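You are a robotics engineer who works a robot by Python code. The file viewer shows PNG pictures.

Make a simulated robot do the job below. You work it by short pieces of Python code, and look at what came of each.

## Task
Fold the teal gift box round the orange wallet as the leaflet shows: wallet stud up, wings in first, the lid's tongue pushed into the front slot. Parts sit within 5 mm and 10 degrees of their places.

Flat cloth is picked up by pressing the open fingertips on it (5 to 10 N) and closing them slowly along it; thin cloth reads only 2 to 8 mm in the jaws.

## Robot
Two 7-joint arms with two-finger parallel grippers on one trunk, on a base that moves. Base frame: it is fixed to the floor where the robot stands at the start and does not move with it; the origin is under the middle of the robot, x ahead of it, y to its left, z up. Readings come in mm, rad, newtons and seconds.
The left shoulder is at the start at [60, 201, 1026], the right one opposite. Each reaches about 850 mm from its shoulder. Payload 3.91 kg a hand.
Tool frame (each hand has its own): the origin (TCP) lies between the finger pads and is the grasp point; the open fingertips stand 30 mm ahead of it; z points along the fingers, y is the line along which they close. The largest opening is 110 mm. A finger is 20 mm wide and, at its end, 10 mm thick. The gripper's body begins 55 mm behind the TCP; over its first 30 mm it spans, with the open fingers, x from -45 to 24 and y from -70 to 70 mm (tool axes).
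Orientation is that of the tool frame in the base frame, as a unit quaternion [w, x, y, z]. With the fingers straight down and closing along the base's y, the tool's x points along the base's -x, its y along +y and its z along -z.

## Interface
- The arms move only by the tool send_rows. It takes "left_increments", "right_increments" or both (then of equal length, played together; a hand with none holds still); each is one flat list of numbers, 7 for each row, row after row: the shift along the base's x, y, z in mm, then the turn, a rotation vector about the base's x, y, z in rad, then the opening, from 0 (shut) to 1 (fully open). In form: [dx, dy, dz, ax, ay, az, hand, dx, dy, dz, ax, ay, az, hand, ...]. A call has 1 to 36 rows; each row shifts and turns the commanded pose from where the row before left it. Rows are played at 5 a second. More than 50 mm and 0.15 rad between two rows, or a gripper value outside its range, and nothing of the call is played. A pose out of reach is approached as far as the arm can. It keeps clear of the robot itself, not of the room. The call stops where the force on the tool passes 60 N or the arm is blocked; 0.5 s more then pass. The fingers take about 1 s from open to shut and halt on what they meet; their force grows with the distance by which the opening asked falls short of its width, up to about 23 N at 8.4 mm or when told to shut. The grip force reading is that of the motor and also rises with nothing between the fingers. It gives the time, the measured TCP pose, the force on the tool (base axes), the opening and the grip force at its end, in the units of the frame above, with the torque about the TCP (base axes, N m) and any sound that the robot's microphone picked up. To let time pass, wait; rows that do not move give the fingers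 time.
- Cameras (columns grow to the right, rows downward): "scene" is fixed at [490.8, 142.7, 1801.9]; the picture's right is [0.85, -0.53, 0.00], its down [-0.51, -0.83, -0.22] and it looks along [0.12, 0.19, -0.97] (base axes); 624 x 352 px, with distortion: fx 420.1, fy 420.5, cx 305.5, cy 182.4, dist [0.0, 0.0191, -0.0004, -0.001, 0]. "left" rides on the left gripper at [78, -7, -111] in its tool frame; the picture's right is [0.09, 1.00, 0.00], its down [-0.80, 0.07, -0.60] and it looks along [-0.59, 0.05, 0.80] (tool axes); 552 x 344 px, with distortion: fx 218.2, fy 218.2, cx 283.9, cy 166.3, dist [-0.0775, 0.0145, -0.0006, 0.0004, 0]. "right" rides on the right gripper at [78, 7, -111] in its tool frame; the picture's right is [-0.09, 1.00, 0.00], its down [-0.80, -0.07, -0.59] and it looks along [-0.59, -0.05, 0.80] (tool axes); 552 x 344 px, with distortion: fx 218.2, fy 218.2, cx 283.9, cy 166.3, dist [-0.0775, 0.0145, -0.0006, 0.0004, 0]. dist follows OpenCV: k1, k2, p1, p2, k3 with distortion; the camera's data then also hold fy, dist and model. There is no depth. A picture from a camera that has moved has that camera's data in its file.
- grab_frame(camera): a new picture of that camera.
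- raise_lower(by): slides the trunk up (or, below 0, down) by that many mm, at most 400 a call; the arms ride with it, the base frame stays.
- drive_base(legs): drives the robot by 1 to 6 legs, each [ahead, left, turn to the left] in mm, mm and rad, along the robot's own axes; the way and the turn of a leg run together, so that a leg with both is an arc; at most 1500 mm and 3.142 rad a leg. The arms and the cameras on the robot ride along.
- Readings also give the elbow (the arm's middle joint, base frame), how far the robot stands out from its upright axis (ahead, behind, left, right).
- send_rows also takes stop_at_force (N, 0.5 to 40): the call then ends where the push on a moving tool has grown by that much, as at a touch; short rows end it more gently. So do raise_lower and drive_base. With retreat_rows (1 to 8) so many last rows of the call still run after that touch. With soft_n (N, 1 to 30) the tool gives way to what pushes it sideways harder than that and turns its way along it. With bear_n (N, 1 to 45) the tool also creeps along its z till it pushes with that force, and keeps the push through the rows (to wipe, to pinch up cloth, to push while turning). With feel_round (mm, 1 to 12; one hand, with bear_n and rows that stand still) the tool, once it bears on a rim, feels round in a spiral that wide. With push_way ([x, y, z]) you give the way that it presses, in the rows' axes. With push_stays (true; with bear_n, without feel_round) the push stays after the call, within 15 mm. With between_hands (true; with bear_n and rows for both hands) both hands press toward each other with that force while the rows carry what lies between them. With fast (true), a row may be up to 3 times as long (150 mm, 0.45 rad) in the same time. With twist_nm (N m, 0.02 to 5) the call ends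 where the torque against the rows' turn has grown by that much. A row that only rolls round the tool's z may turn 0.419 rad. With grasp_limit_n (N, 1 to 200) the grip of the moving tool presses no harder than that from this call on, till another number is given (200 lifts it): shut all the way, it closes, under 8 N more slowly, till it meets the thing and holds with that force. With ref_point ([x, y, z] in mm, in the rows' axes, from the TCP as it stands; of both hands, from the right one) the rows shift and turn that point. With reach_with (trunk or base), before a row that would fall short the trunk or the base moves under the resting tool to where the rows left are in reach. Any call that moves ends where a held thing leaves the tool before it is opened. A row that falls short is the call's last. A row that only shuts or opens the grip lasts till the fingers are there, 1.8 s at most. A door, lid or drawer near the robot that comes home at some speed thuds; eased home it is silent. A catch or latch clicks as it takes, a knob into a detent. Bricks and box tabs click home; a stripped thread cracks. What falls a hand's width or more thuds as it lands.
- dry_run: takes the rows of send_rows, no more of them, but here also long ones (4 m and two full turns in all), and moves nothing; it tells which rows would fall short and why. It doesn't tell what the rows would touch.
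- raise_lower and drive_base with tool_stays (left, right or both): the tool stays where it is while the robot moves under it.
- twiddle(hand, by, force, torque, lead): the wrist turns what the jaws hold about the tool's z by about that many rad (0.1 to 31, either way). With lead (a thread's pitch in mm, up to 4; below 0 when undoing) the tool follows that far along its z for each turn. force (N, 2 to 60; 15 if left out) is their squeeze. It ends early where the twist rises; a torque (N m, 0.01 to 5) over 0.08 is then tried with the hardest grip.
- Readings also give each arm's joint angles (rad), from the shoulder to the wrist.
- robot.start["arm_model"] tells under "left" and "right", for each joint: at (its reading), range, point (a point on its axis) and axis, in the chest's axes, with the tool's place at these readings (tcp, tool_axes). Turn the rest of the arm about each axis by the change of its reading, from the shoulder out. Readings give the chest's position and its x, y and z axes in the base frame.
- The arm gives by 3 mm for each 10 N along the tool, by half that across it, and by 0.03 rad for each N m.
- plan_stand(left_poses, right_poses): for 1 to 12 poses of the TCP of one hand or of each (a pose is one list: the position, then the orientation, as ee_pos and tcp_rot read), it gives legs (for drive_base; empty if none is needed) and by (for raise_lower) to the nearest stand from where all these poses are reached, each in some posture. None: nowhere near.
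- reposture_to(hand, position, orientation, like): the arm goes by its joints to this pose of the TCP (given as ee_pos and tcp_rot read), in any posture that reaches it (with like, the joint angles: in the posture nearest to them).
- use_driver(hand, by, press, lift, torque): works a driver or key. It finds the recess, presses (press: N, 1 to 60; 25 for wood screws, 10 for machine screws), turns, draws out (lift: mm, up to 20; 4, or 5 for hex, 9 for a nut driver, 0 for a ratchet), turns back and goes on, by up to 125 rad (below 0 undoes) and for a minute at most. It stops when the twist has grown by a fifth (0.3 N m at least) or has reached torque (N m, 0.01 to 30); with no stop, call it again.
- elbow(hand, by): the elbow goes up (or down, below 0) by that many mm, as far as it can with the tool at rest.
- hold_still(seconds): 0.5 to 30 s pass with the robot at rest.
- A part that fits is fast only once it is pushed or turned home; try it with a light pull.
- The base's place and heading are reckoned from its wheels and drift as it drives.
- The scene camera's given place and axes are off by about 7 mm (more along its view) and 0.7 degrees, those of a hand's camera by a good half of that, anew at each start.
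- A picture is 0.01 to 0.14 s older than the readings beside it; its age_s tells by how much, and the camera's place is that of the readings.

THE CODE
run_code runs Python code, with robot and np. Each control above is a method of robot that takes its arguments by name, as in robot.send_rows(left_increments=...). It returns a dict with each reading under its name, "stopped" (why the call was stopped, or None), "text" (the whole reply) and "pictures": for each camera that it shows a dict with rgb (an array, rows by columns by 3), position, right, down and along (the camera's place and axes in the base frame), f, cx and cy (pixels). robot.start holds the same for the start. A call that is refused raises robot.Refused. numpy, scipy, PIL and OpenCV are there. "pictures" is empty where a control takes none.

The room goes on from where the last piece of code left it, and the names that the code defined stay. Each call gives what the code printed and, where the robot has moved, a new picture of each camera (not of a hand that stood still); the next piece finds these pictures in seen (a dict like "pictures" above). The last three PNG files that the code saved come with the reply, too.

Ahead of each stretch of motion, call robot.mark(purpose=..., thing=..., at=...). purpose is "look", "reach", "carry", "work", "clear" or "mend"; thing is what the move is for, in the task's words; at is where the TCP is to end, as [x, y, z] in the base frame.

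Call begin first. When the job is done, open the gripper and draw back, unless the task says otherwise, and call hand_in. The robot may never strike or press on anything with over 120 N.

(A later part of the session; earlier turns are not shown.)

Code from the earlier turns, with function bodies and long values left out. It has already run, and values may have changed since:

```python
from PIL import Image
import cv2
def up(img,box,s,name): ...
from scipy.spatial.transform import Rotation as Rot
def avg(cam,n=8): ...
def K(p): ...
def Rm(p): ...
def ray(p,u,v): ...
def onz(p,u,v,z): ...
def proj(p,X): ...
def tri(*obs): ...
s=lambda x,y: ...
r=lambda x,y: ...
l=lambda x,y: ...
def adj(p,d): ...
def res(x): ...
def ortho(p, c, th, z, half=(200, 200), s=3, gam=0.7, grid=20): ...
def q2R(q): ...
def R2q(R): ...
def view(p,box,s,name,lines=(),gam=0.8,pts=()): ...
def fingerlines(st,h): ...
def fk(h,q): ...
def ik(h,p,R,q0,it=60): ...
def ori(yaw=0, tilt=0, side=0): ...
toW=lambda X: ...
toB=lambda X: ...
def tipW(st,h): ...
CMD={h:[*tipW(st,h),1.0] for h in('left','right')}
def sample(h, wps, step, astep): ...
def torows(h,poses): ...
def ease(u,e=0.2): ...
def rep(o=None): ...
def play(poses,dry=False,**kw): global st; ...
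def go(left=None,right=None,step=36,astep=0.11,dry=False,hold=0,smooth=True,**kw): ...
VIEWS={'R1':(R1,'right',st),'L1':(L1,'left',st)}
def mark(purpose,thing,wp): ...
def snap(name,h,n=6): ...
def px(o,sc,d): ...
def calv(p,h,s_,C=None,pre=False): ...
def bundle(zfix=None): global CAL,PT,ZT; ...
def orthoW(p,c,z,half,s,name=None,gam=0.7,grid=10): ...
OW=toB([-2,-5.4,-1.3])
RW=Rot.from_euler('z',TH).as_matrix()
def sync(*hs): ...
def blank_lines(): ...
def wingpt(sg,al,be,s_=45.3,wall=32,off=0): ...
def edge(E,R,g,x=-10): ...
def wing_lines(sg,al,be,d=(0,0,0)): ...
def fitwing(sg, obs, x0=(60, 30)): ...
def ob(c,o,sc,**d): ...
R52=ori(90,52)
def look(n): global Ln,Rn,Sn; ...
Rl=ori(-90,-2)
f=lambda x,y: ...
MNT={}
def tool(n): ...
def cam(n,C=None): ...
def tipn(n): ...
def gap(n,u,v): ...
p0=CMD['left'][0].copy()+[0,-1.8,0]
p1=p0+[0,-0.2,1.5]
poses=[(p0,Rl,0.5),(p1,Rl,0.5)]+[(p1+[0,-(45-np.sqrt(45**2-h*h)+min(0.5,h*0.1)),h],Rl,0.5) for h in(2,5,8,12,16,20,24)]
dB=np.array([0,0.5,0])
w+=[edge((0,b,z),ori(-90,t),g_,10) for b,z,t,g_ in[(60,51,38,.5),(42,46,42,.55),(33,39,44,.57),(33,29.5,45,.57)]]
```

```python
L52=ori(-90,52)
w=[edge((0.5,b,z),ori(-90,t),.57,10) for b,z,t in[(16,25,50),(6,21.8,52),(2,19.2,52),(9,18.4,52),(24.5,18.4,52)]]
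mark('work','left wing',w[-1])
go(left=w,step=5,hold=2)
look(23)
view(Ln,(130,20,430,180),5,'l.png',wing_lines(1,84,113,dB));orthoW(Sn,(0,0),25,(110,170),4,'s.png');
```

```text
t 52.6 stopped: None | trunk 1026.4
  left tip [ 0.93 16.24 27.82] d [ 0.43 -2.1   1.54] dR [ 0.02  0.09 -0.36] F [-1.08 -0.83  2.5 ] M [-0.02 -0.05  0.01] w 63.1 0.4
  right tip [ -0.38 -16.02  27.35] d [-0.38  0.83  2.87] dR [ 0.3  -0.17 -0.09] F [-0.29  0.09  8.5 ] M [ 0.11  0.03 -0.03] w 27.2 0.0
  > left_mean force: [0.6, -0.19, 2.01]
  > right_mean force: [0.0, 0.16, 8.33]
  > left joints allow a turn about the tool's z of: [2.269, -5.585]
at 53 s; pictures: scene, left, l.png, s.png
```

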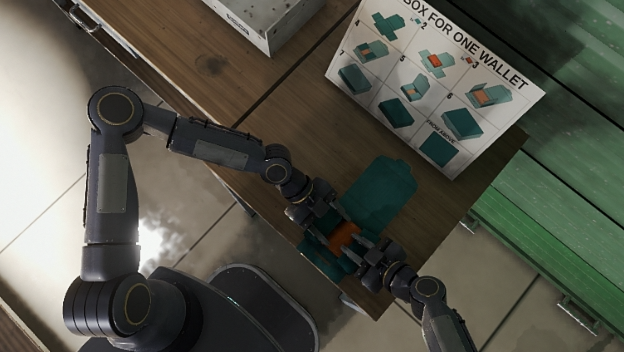

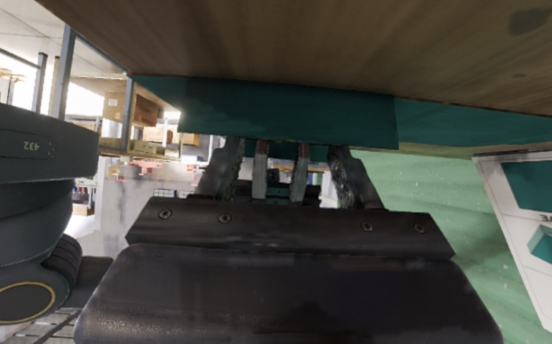

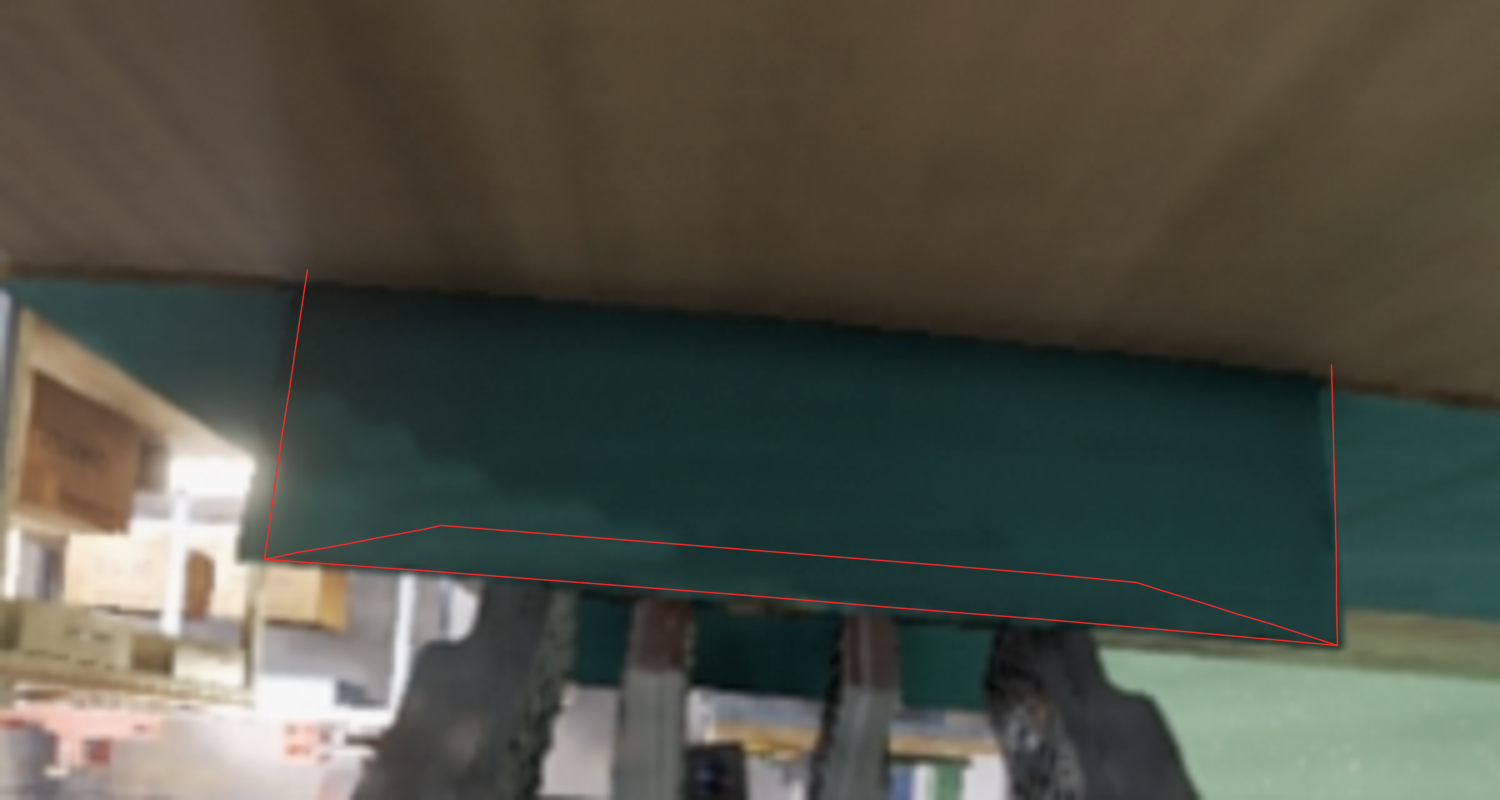

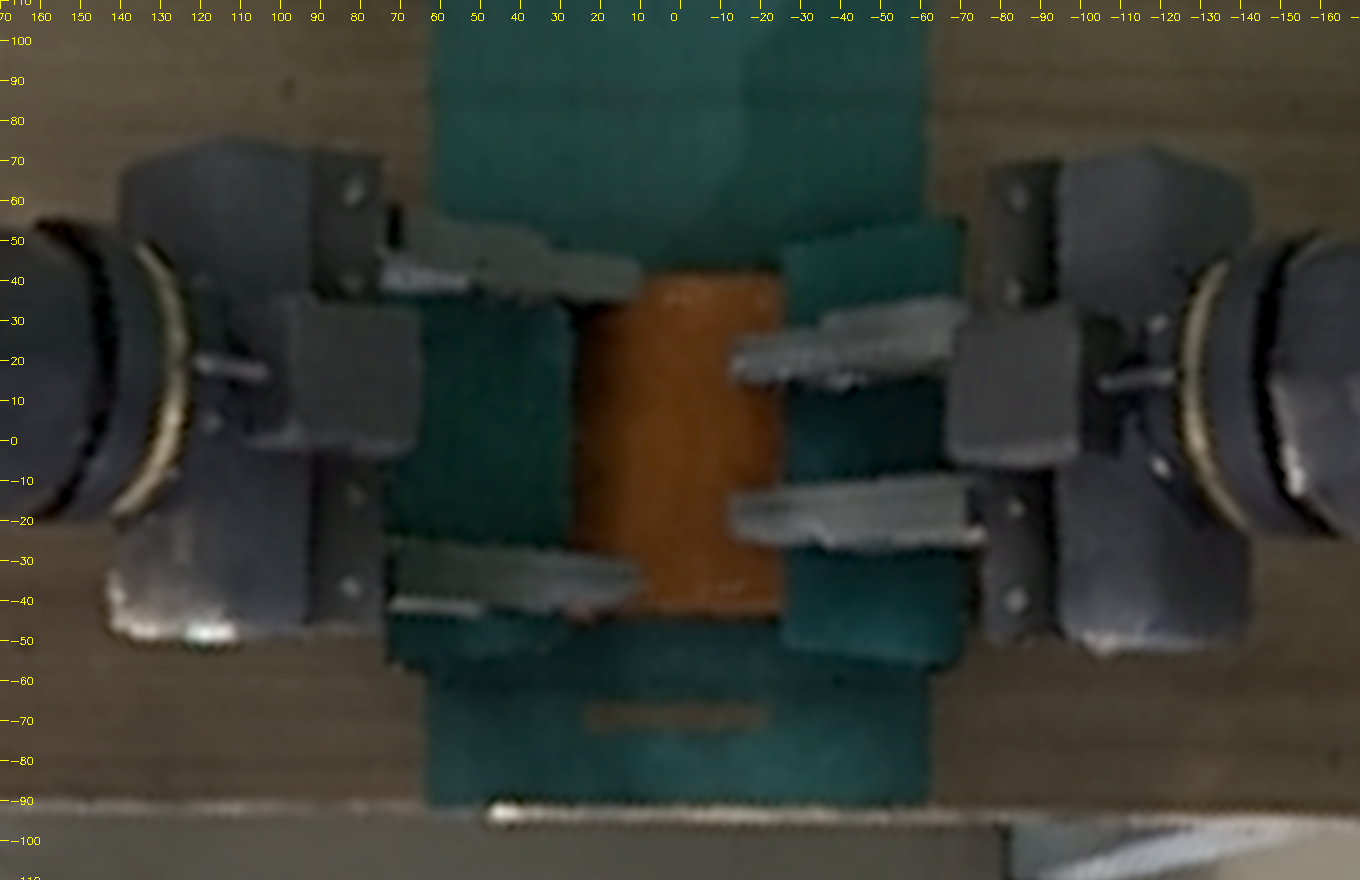

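```python
R15_=ori(90,15);Lf=ori(0,-2)
wr=[edge((0,-19,36),R52,.25,10),edge((0,-25,66),ori(90,45),.25,10),((75,-15,72),ori(90,25),.25),((93,0,12),R15_,.25)]
wl=[edge((0,20,36),L52,.57,10),edge((0,26,66),ori(-90,45),.57,10),((-80,25,72),ori(-45,22),.57),((-108,0,9),Lf,.57)]
go(left=wl,right=wr,step=18,dry=True)
```

```text
every row is in reach
at 53 s; pictures: scene
```

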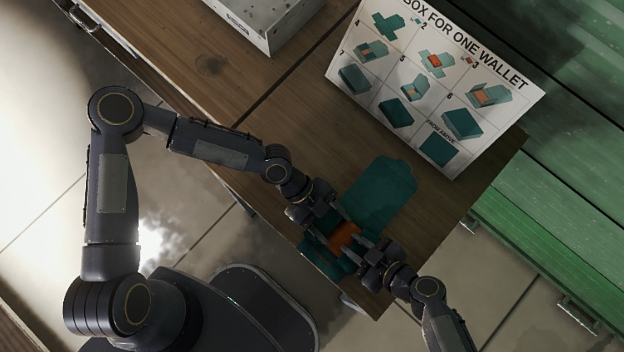

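```python
mark('reach','front wall of the gift box',wl[-1])
go(left=wl,right=wr,step=18,hold=1)
look(24)
view(Ln,(130,60,430,220),5,'l.png',blank_lines());orthoW(Sn,(0,0),35,(110,170),4,'s.png');view(Rn,(130,20,552,230),3.6,'r.png',wing_lines(-1,80,80,dB)+wing_lines(1,80,80,dB));
```

```text
t 56.9 stopped: None | trunk 1026.4
  left tip [-108.45   -2.     10.72] d [-0.45 -2.    1.72] dR [ 0.07  0.07 -0.06] F [ 0.25  0.13 -0.5 ] M [0.02 0.   0.01] w 62.5 0.1
  right tip [92.23  1.2  12.1 ] d [-0.77  1.2   0.1 ] dR [-0.18 -0.24 -0.13] F [0.31 0.33 0.5 ] M [-0.01  0.   -0.03] w 27.2 0.1
  > left joints allow a turn about the tool's z of: [4.538, -3.316]
  > right joints allow a turn about the tool's z of: [4.712, -2.269]
at 57 s; pictures: scene, right, left, l.png, s.png, r.png
```

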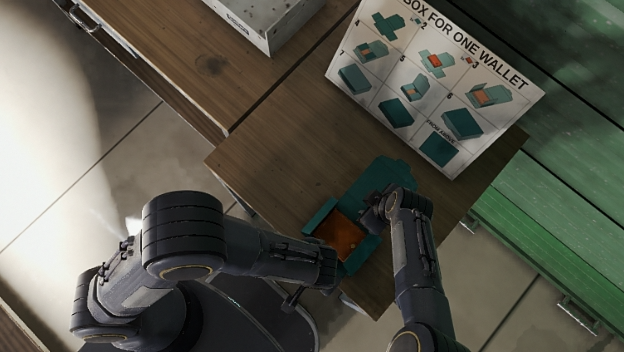

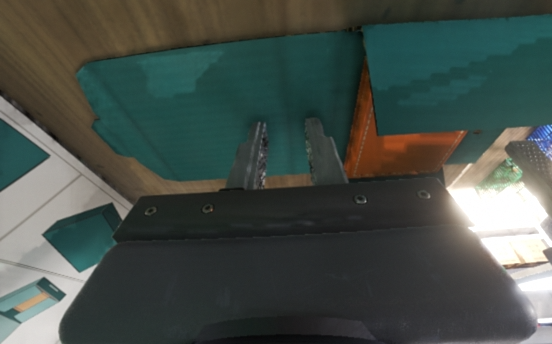

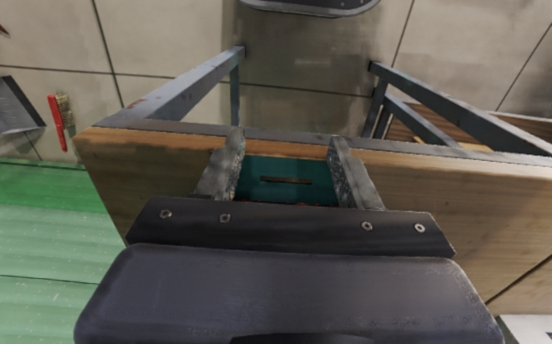

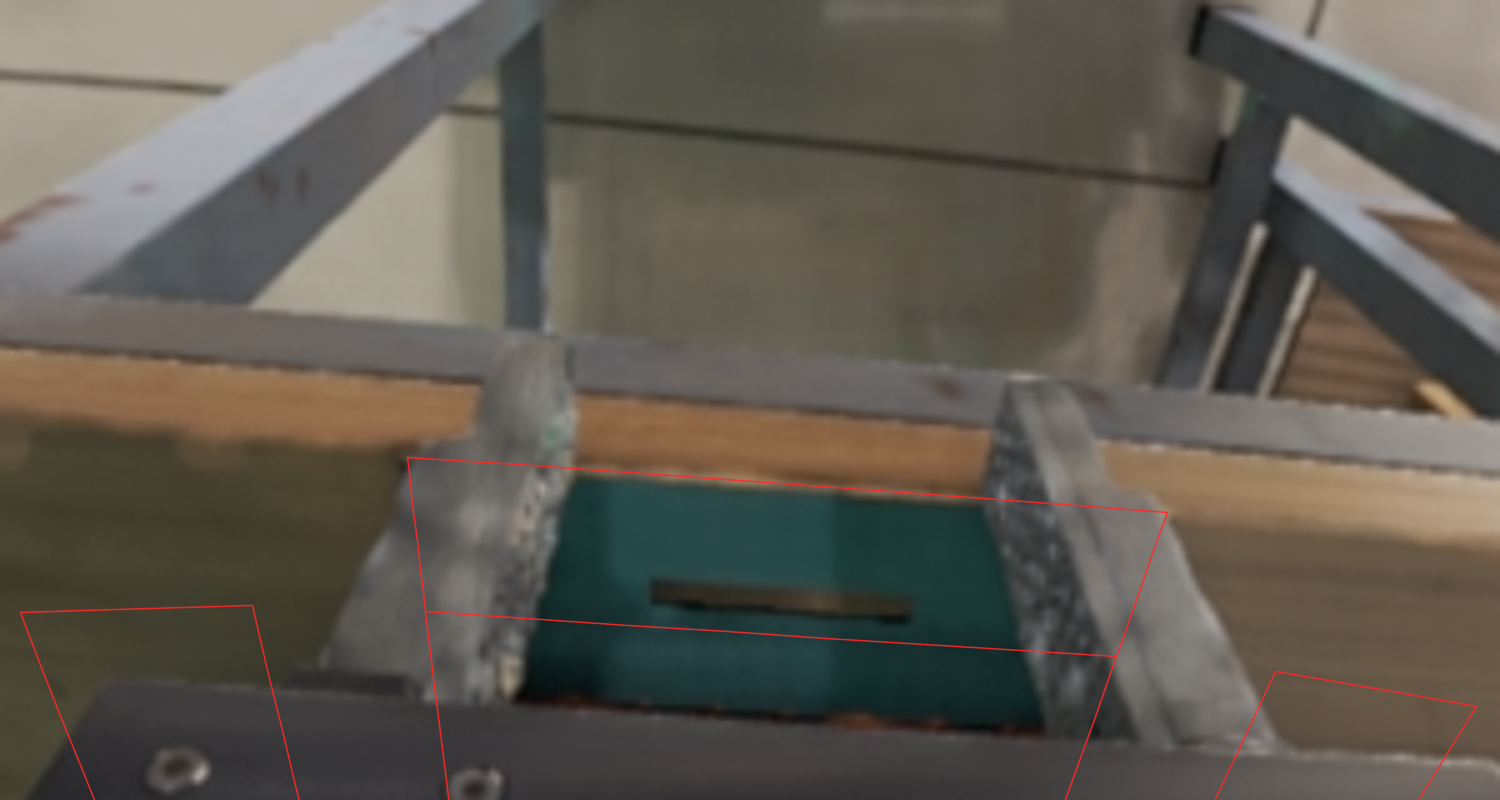

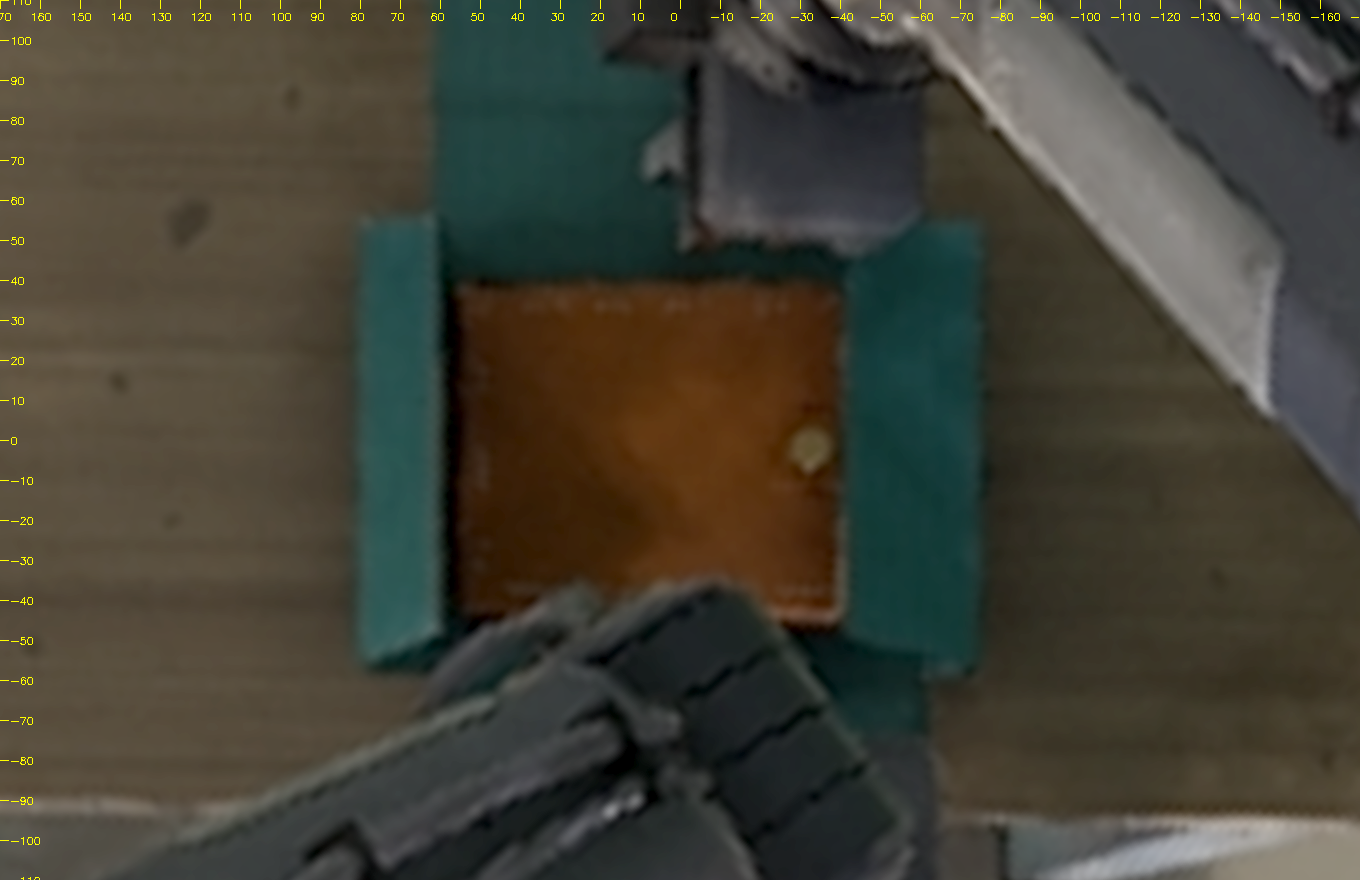

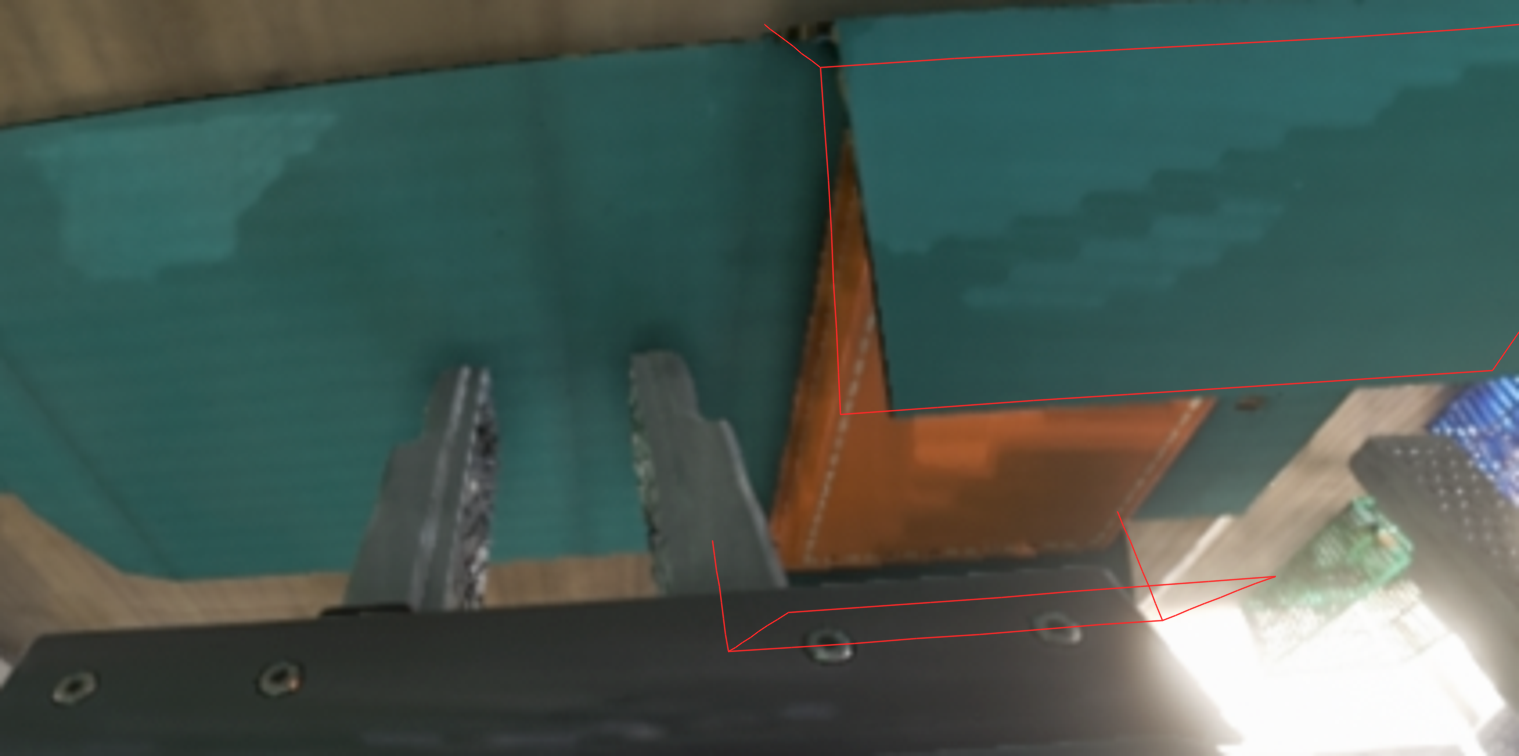

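```python
print(tipn('L24')[0],tipn('R24')[0],toW(onz(Ln,130+800/5-.5,60+489/5-.5,OW[2]+2.5)))
wr=[((93,0,2.6),R15_,.25)]
wl=[((-98,1,6),Lf,.57),((-98,1,0.8),Lf,.57)]
mark('reach','front wall of the gift box',wl[-1])
go(left=wl,right=wr,step=3,hold=3)
look(25);print(tipn('L25')[0])
view(Ln,(200,100,380,200),7,'l.png');orthoW(Sn,(0,0),35,(110,170),4,'s.png');
```

```text
[-107.8    -2.67   10.51] [91.87  0.89 12.23] [-90.11   0.91   2.5 ]
t 58.8 stopped: None | trunk 1026.5
  left tip [-97.78  -0.47   3.92] d [ 0.22 -1.47  3.12] dR [ 0.07  0.07 -0.06] F [-2.2   1.38  9.  ] M [ 0.01  0.04 -0.02] w 62.5 0.0
  right tip [92.88  0.28  6.12] d [-0.12  0.28  3.52] dR [-0.04 -0.41 -0.32] F [-0.1   0.03  8.1 ] M [-0.03  0.06  0.01] w 27.3 0.1
  > left_mean force: [-2.97, 0.01, 8.28]
  > right_mean force: [0.09, -0.03, 8.04]
  > left joints allow a turn about the tool's z of: [4.538, -3.316]
  > right joints allow a turn about the tool's z of: [4.712, -2.269]
[-99.01  -1.02   3.43]
at 59 s; pictures: scene, right, left, l.png, s.png
```

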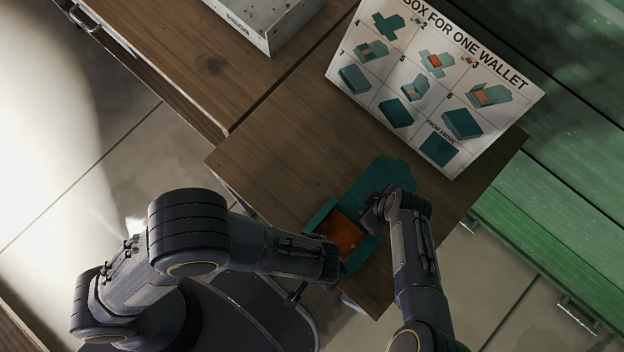

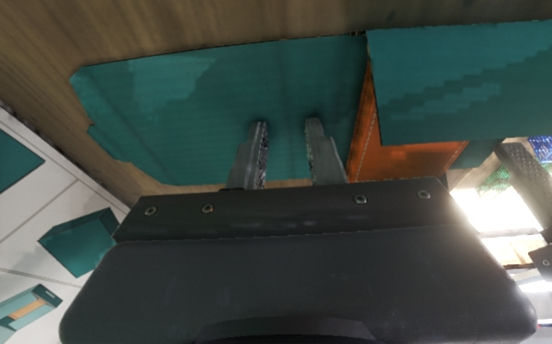

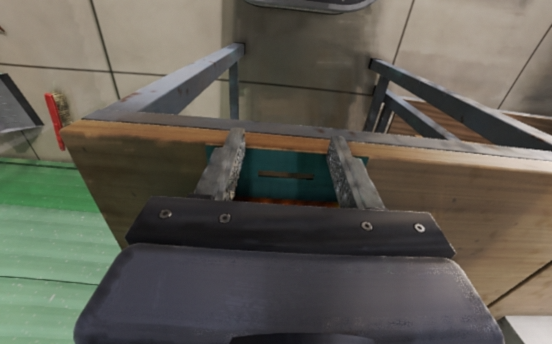

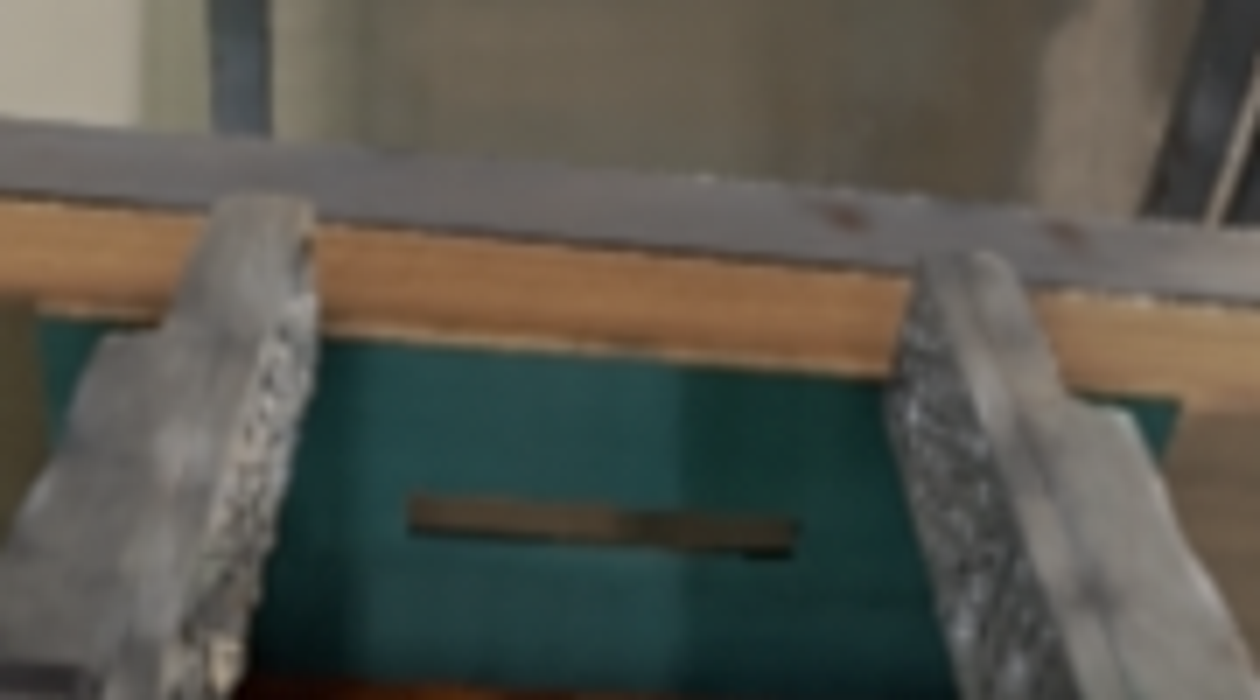

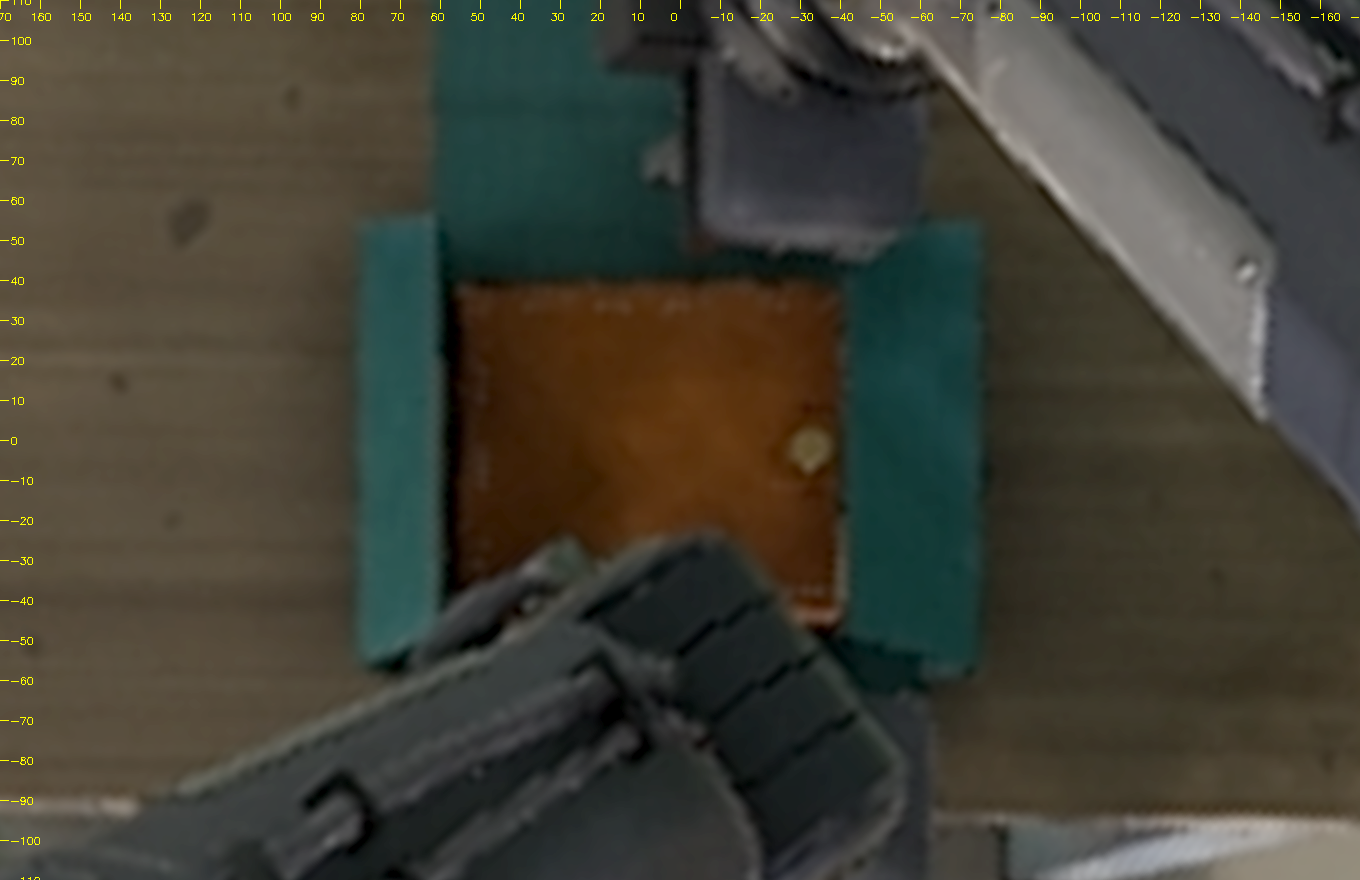

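```python
p=CMD['left'][0].copy()
poses=[(p+d,Lf,.57) for d in([-1.5,0,1.2],[-3,0,1.3],[-4.3,0,1.3],[-4.3,0,1.3],[-3,0,1.3],[-1.8,0,1.3],[-1.8,0,1.3],[-1.8,0,1.3],[-1.8,0,1.3])]
mark('work','front wall of the gift box',poses[-1])
play({'left':poses})
look(26);print(tipn('L26')[0])
view(Ln,(200,100,380,200),7,'l.png');
```

```text
t 60.7 stopped: None | trunk 1026.5
  left tip [-100.74   -1.68    3.92] d [-0.94 -2.68  1.82] dR [ 0.07  0.07 -0.18] F [-1.83  1.58  5.6 ] M [ 0.03 -0.02 -0.03] w 62.5 0.1
  right tip [92.82  0.24  6.11] d [-0.18  0.24  3.51] dR [-0.11 -0.34 -0.15] F [-0.02 -1.14  8.1 ] M [-0.01  0.1  -0.01] w 27.3 0.3
  > left_mean force: [-1.61, 0.14, 5.13]
  > right_mean force: [0.0, 0.02, 8.41]
  > left joints allow a turn about the tool's z of: [4.538, -3.316]
[-100.6    -2.11    3.83]
at 61 s; pictures: scene, l.png
```

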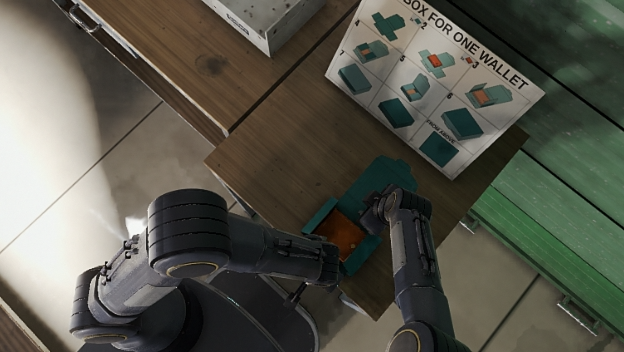

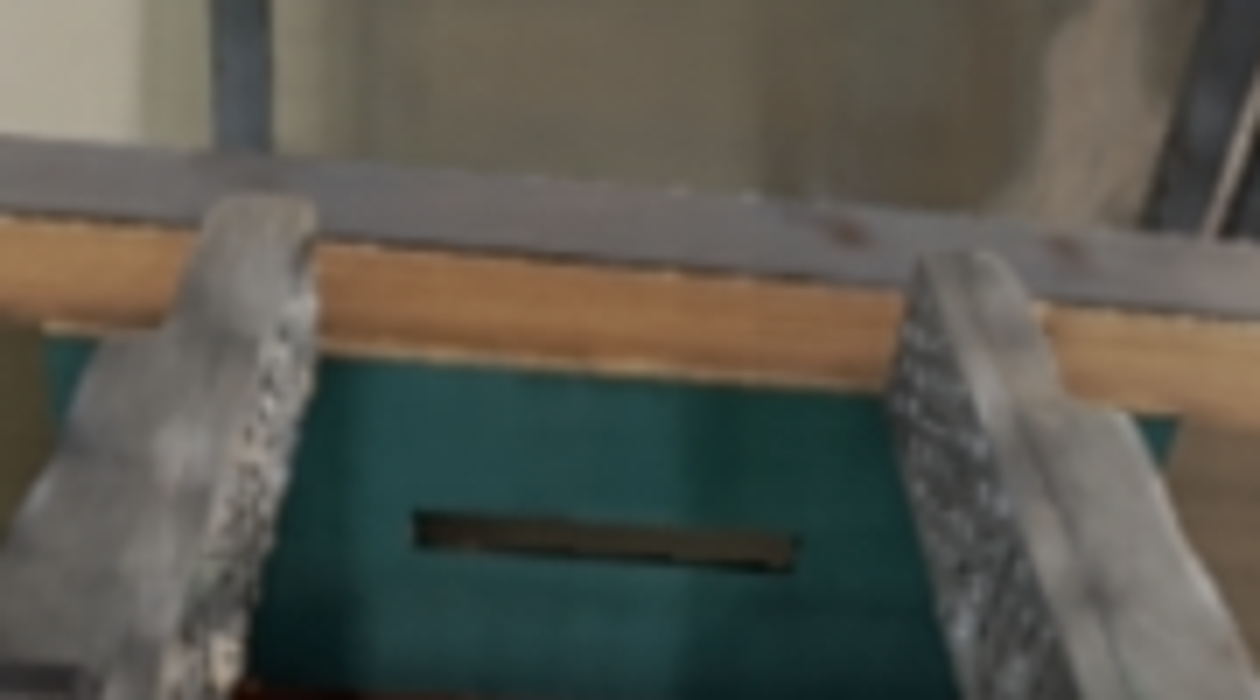

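```python
p=CMD['left'][0].copy()
poses=[(p+d,Lf,.57) for d in([-2,0,0.6],[-4.2,0,0.6],[-4.2,0,0.6],[-4.2,0,0.6],[-4.2,0,0.6],[-4.2,0,0.6])]
mark('mend','front wall of the gift box',poses[-1])
play({'left':poses})
look(27);print(tipn('L27')[0])
view(Ln,(200,100,380,200),7,'l.png');
```

```text
t 62.0 stopped: None | trunk 1026.4
  left tip [-104.53   -1.34    2.82] d [-0.53 -2.34  0.12] dR [-0.06 -0.02 -0.06] F [ 0.09  1.02 -1.  ] M [-0.02 -0.01 -0.01] w 62.5 0.0
  right tip [92.91  0.21  6.11] d [-0.09  0.21  3.51] dR [-0.11 -0.34 -0.15] F [-0.3  -1.37  8.1 ] M [-0.    0.09  0.  ] w 27.3 0.2
  > left_mean force: [0.02, 0.18, 0.02]
  > right_mean force: [-0.23, -0.44, 8.25]
  > left joints allow a turn about the tool's z of: [4.538, -3.316]
[-104.42   -2.03    3.43]
at 62 s; pictures: scene, l.png
```

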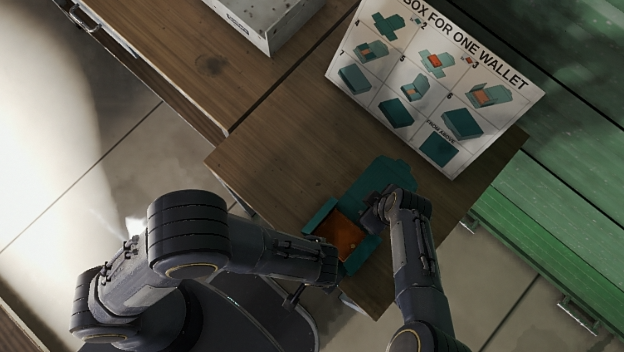

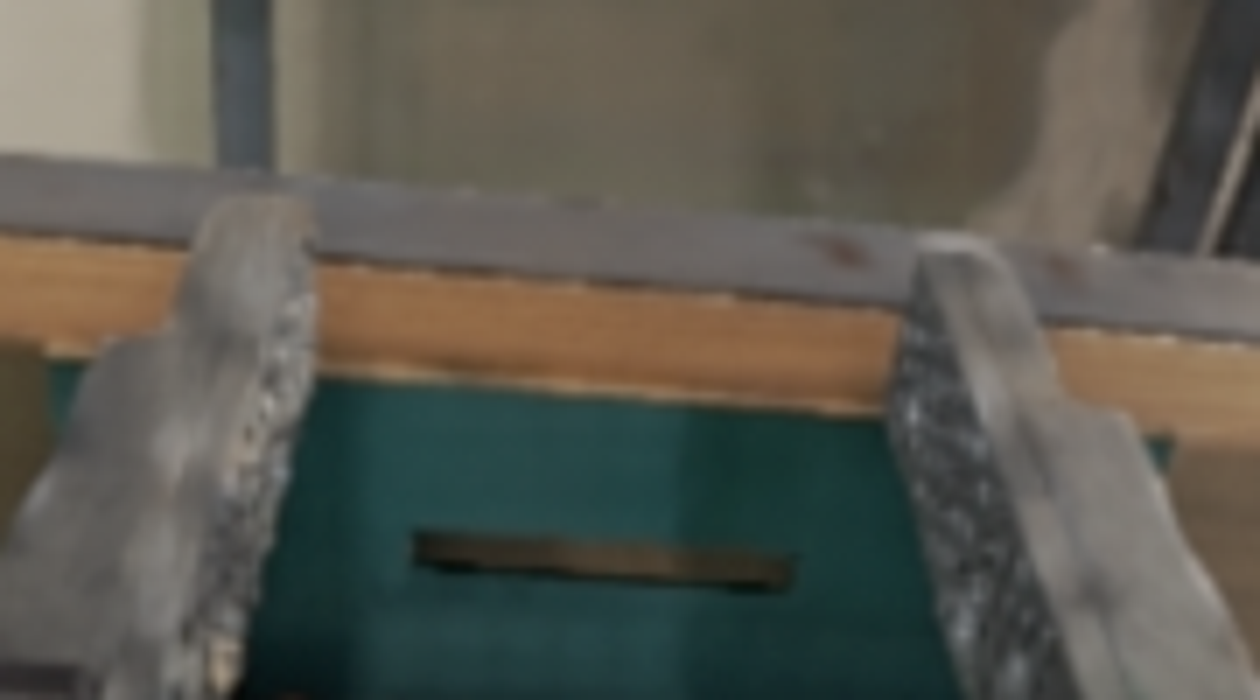

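```python
p=CMD['left'][0].copy()
poses=[(p+d,Lf,.57) for d in([1.7,0,0],[3.3,0,0],[3.3,0,0],[3.3,0,0],[3.3,0,0],[3.3,0,0])]
mark('work','front wall of the gift box',poses[-1])
play({'left':poses})
look(28);print(tipn('L28')[0])
view(Ln,(200,100,380,200),7,'l.png');
```

```text
t 63.3 stopped: None | trunk 1026.4
  left tip [-101.59   -2.12    2.12] d [-0.89 -3.12 -0.58] dR [-0.05  0.09 -0.06] F [-1.07 -0.1  -0.5 ] M [-0.01  0.09  0.02] w 62.5 0.2
  right tip [92.91  0.21  6.11] d [-0.09  0.21  3.51] dR [-0.11 -0.34 -0.15] F [-0.34  0.62  8.4 ] M [-0.03  0.08 -0.01] w 27.3 0.3
  > left_mean force: [-1.47, -0.52, 0.05]
  > right_mean force: [-0.29, 0.37, 8.29]
  > left joints allow a turn about the tool's z of: [4.538, -3.316]
[-102.01   -1.46    3.13]
at 63 s; pictures: scene, l.png
```

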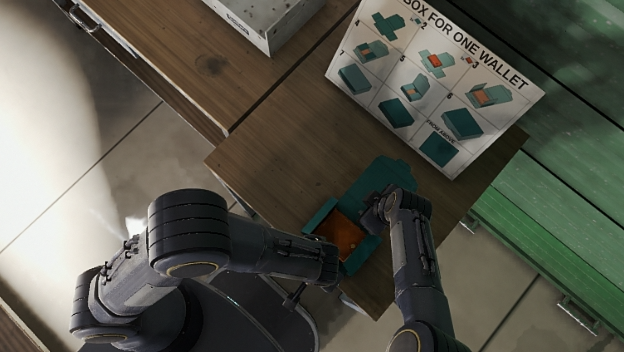

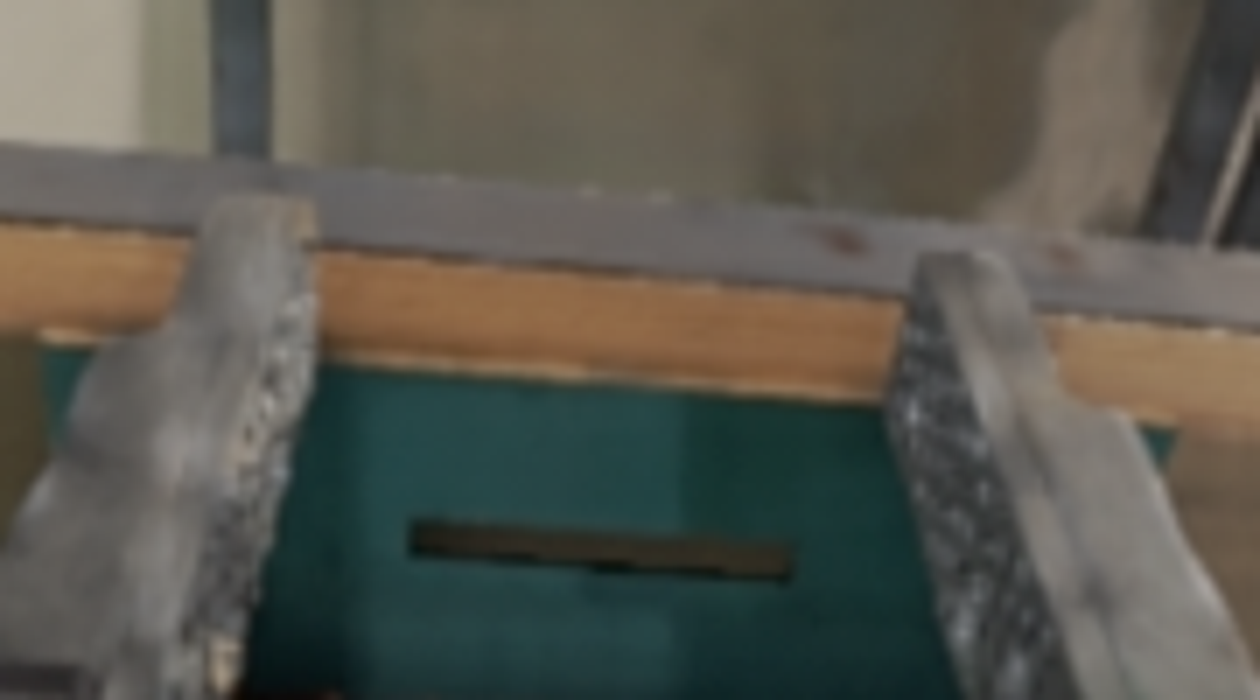

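```python
p0=CMD['left'][0].copy()+[0.9,0,0]
poses=[(p0,Lf,.57)]+[(p0+[32.5-np.sqrt(32.5**2-h*h)+min(0.8,h*0.1),0,h],Lf,.57) for h in(1,3,6,10,14,18,22)]
mark('work','front wall of the gift box',poses[-1])
play({'left':poses})
look(29);print(tipn('L29')[0])
view(Ln,(200,100,380,200),7,'l.png');view(Rn,(330,20,552,230),5,'r.png');
```

```text
t 65.3 stopped: None | trunk 1026.4
  left tip [-91.23  -1.46  25.12] d [-0.81 -2.46  0.42] dR [ 0.05 -0.04 -0.18] F [-0.18  0.78  0.8 ] M [-0.02 -0.    0.02] w 62.5 0.1
  right tip [92.91  0.21  6.11] d [-0.09  0.21  3.51] dR [-0.11 -0.34 -0.15] F [-0.42  0.33  8.6 ] M [-0.05  0.08 -0.02] w 27.3 0.4
  > left joints allow a turn about the tool's z of: [4.538, -3.142]
[-91.2   -1.71  25.45]
at 65 s; pictures: scene, left, l.png, r.png
```

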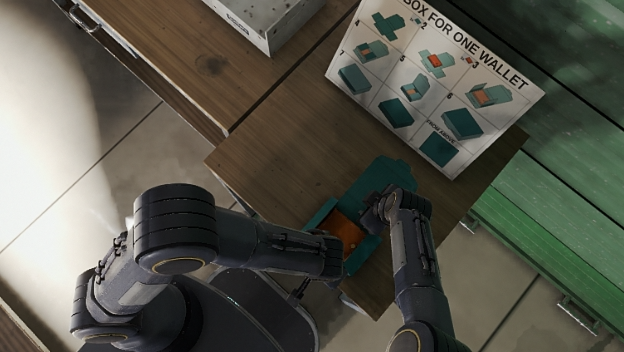

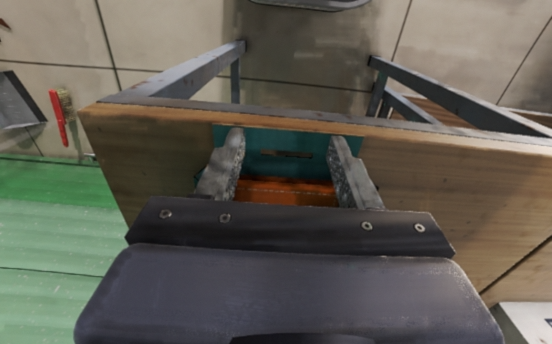

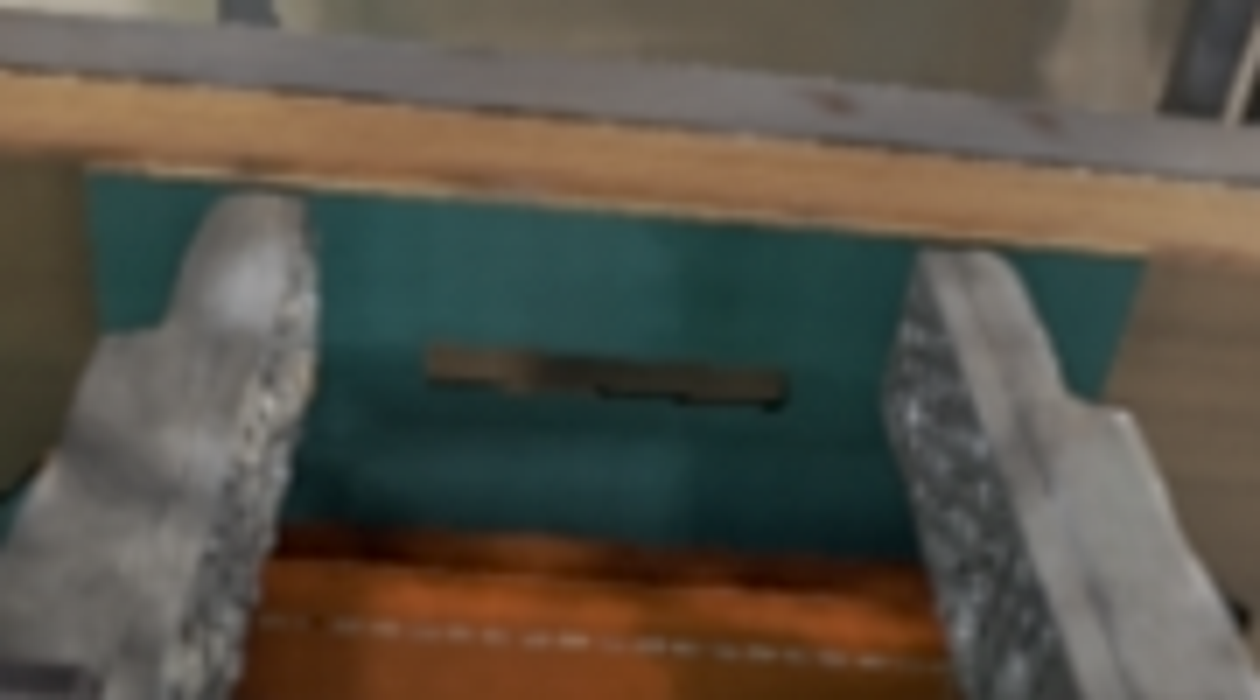

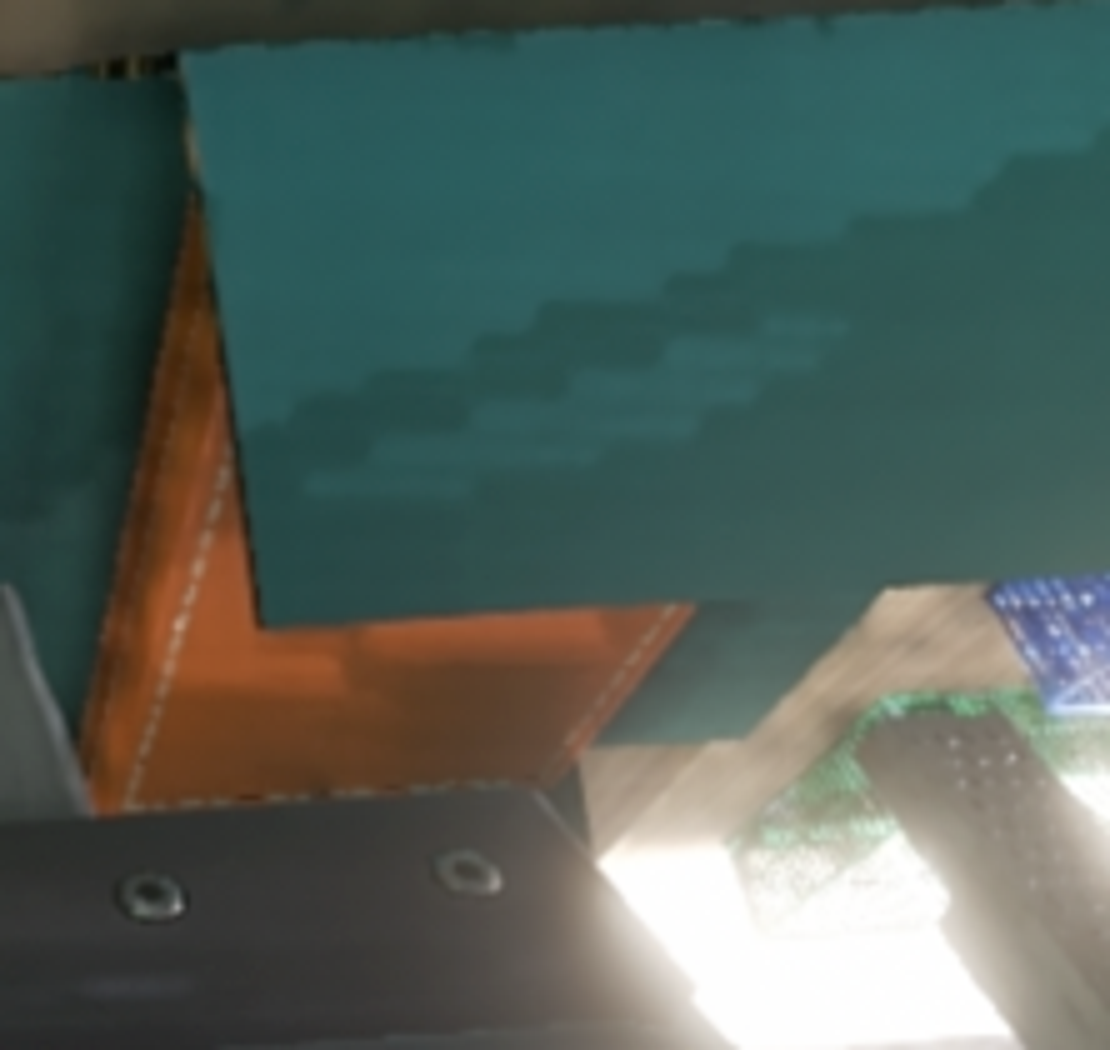

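```python
a=view(cam('R28'),(430,110,552,190),8,None);b=view(cam('R29'),(430,110,552,190),8,None)
Image.fromarray(np.vstack([a,b])).save('r.png')
def shift(n1,n2,box):
    A_,B_=[cv2.cvtColor(VIEWS[n][0]['rgb'][box[1]:box[3],box[0]:box[2]],cv2.COLOR_RGB2LAB)[...,1].astype(np.float32) for n in(n1,n2)]
    return cv2.findTransformECC(A_,B_,np.eye(2,3,dtype=np.float32),cv2.MOTION_TRANSLATION)[1][:,2]
print(shift('S24','S29',(360,145,420,180)),shift('S28','S29',(360,145,420,180)),shift('R28','R29',(50,50,150,170)))
a=orthoW(cam('L28'),(-80,0),2.5,(40,100),7);b=orthoW(cam('L29'),(-80,0),2.5,(40,100),7)
Image.fromarray(np.vstack([a,b])).save('l.png')
```

```text
[-0.19  0.79] [0.09 0.12] [-0.01 -0.  ]
at 65 s; pictures: r.png, l.png
```

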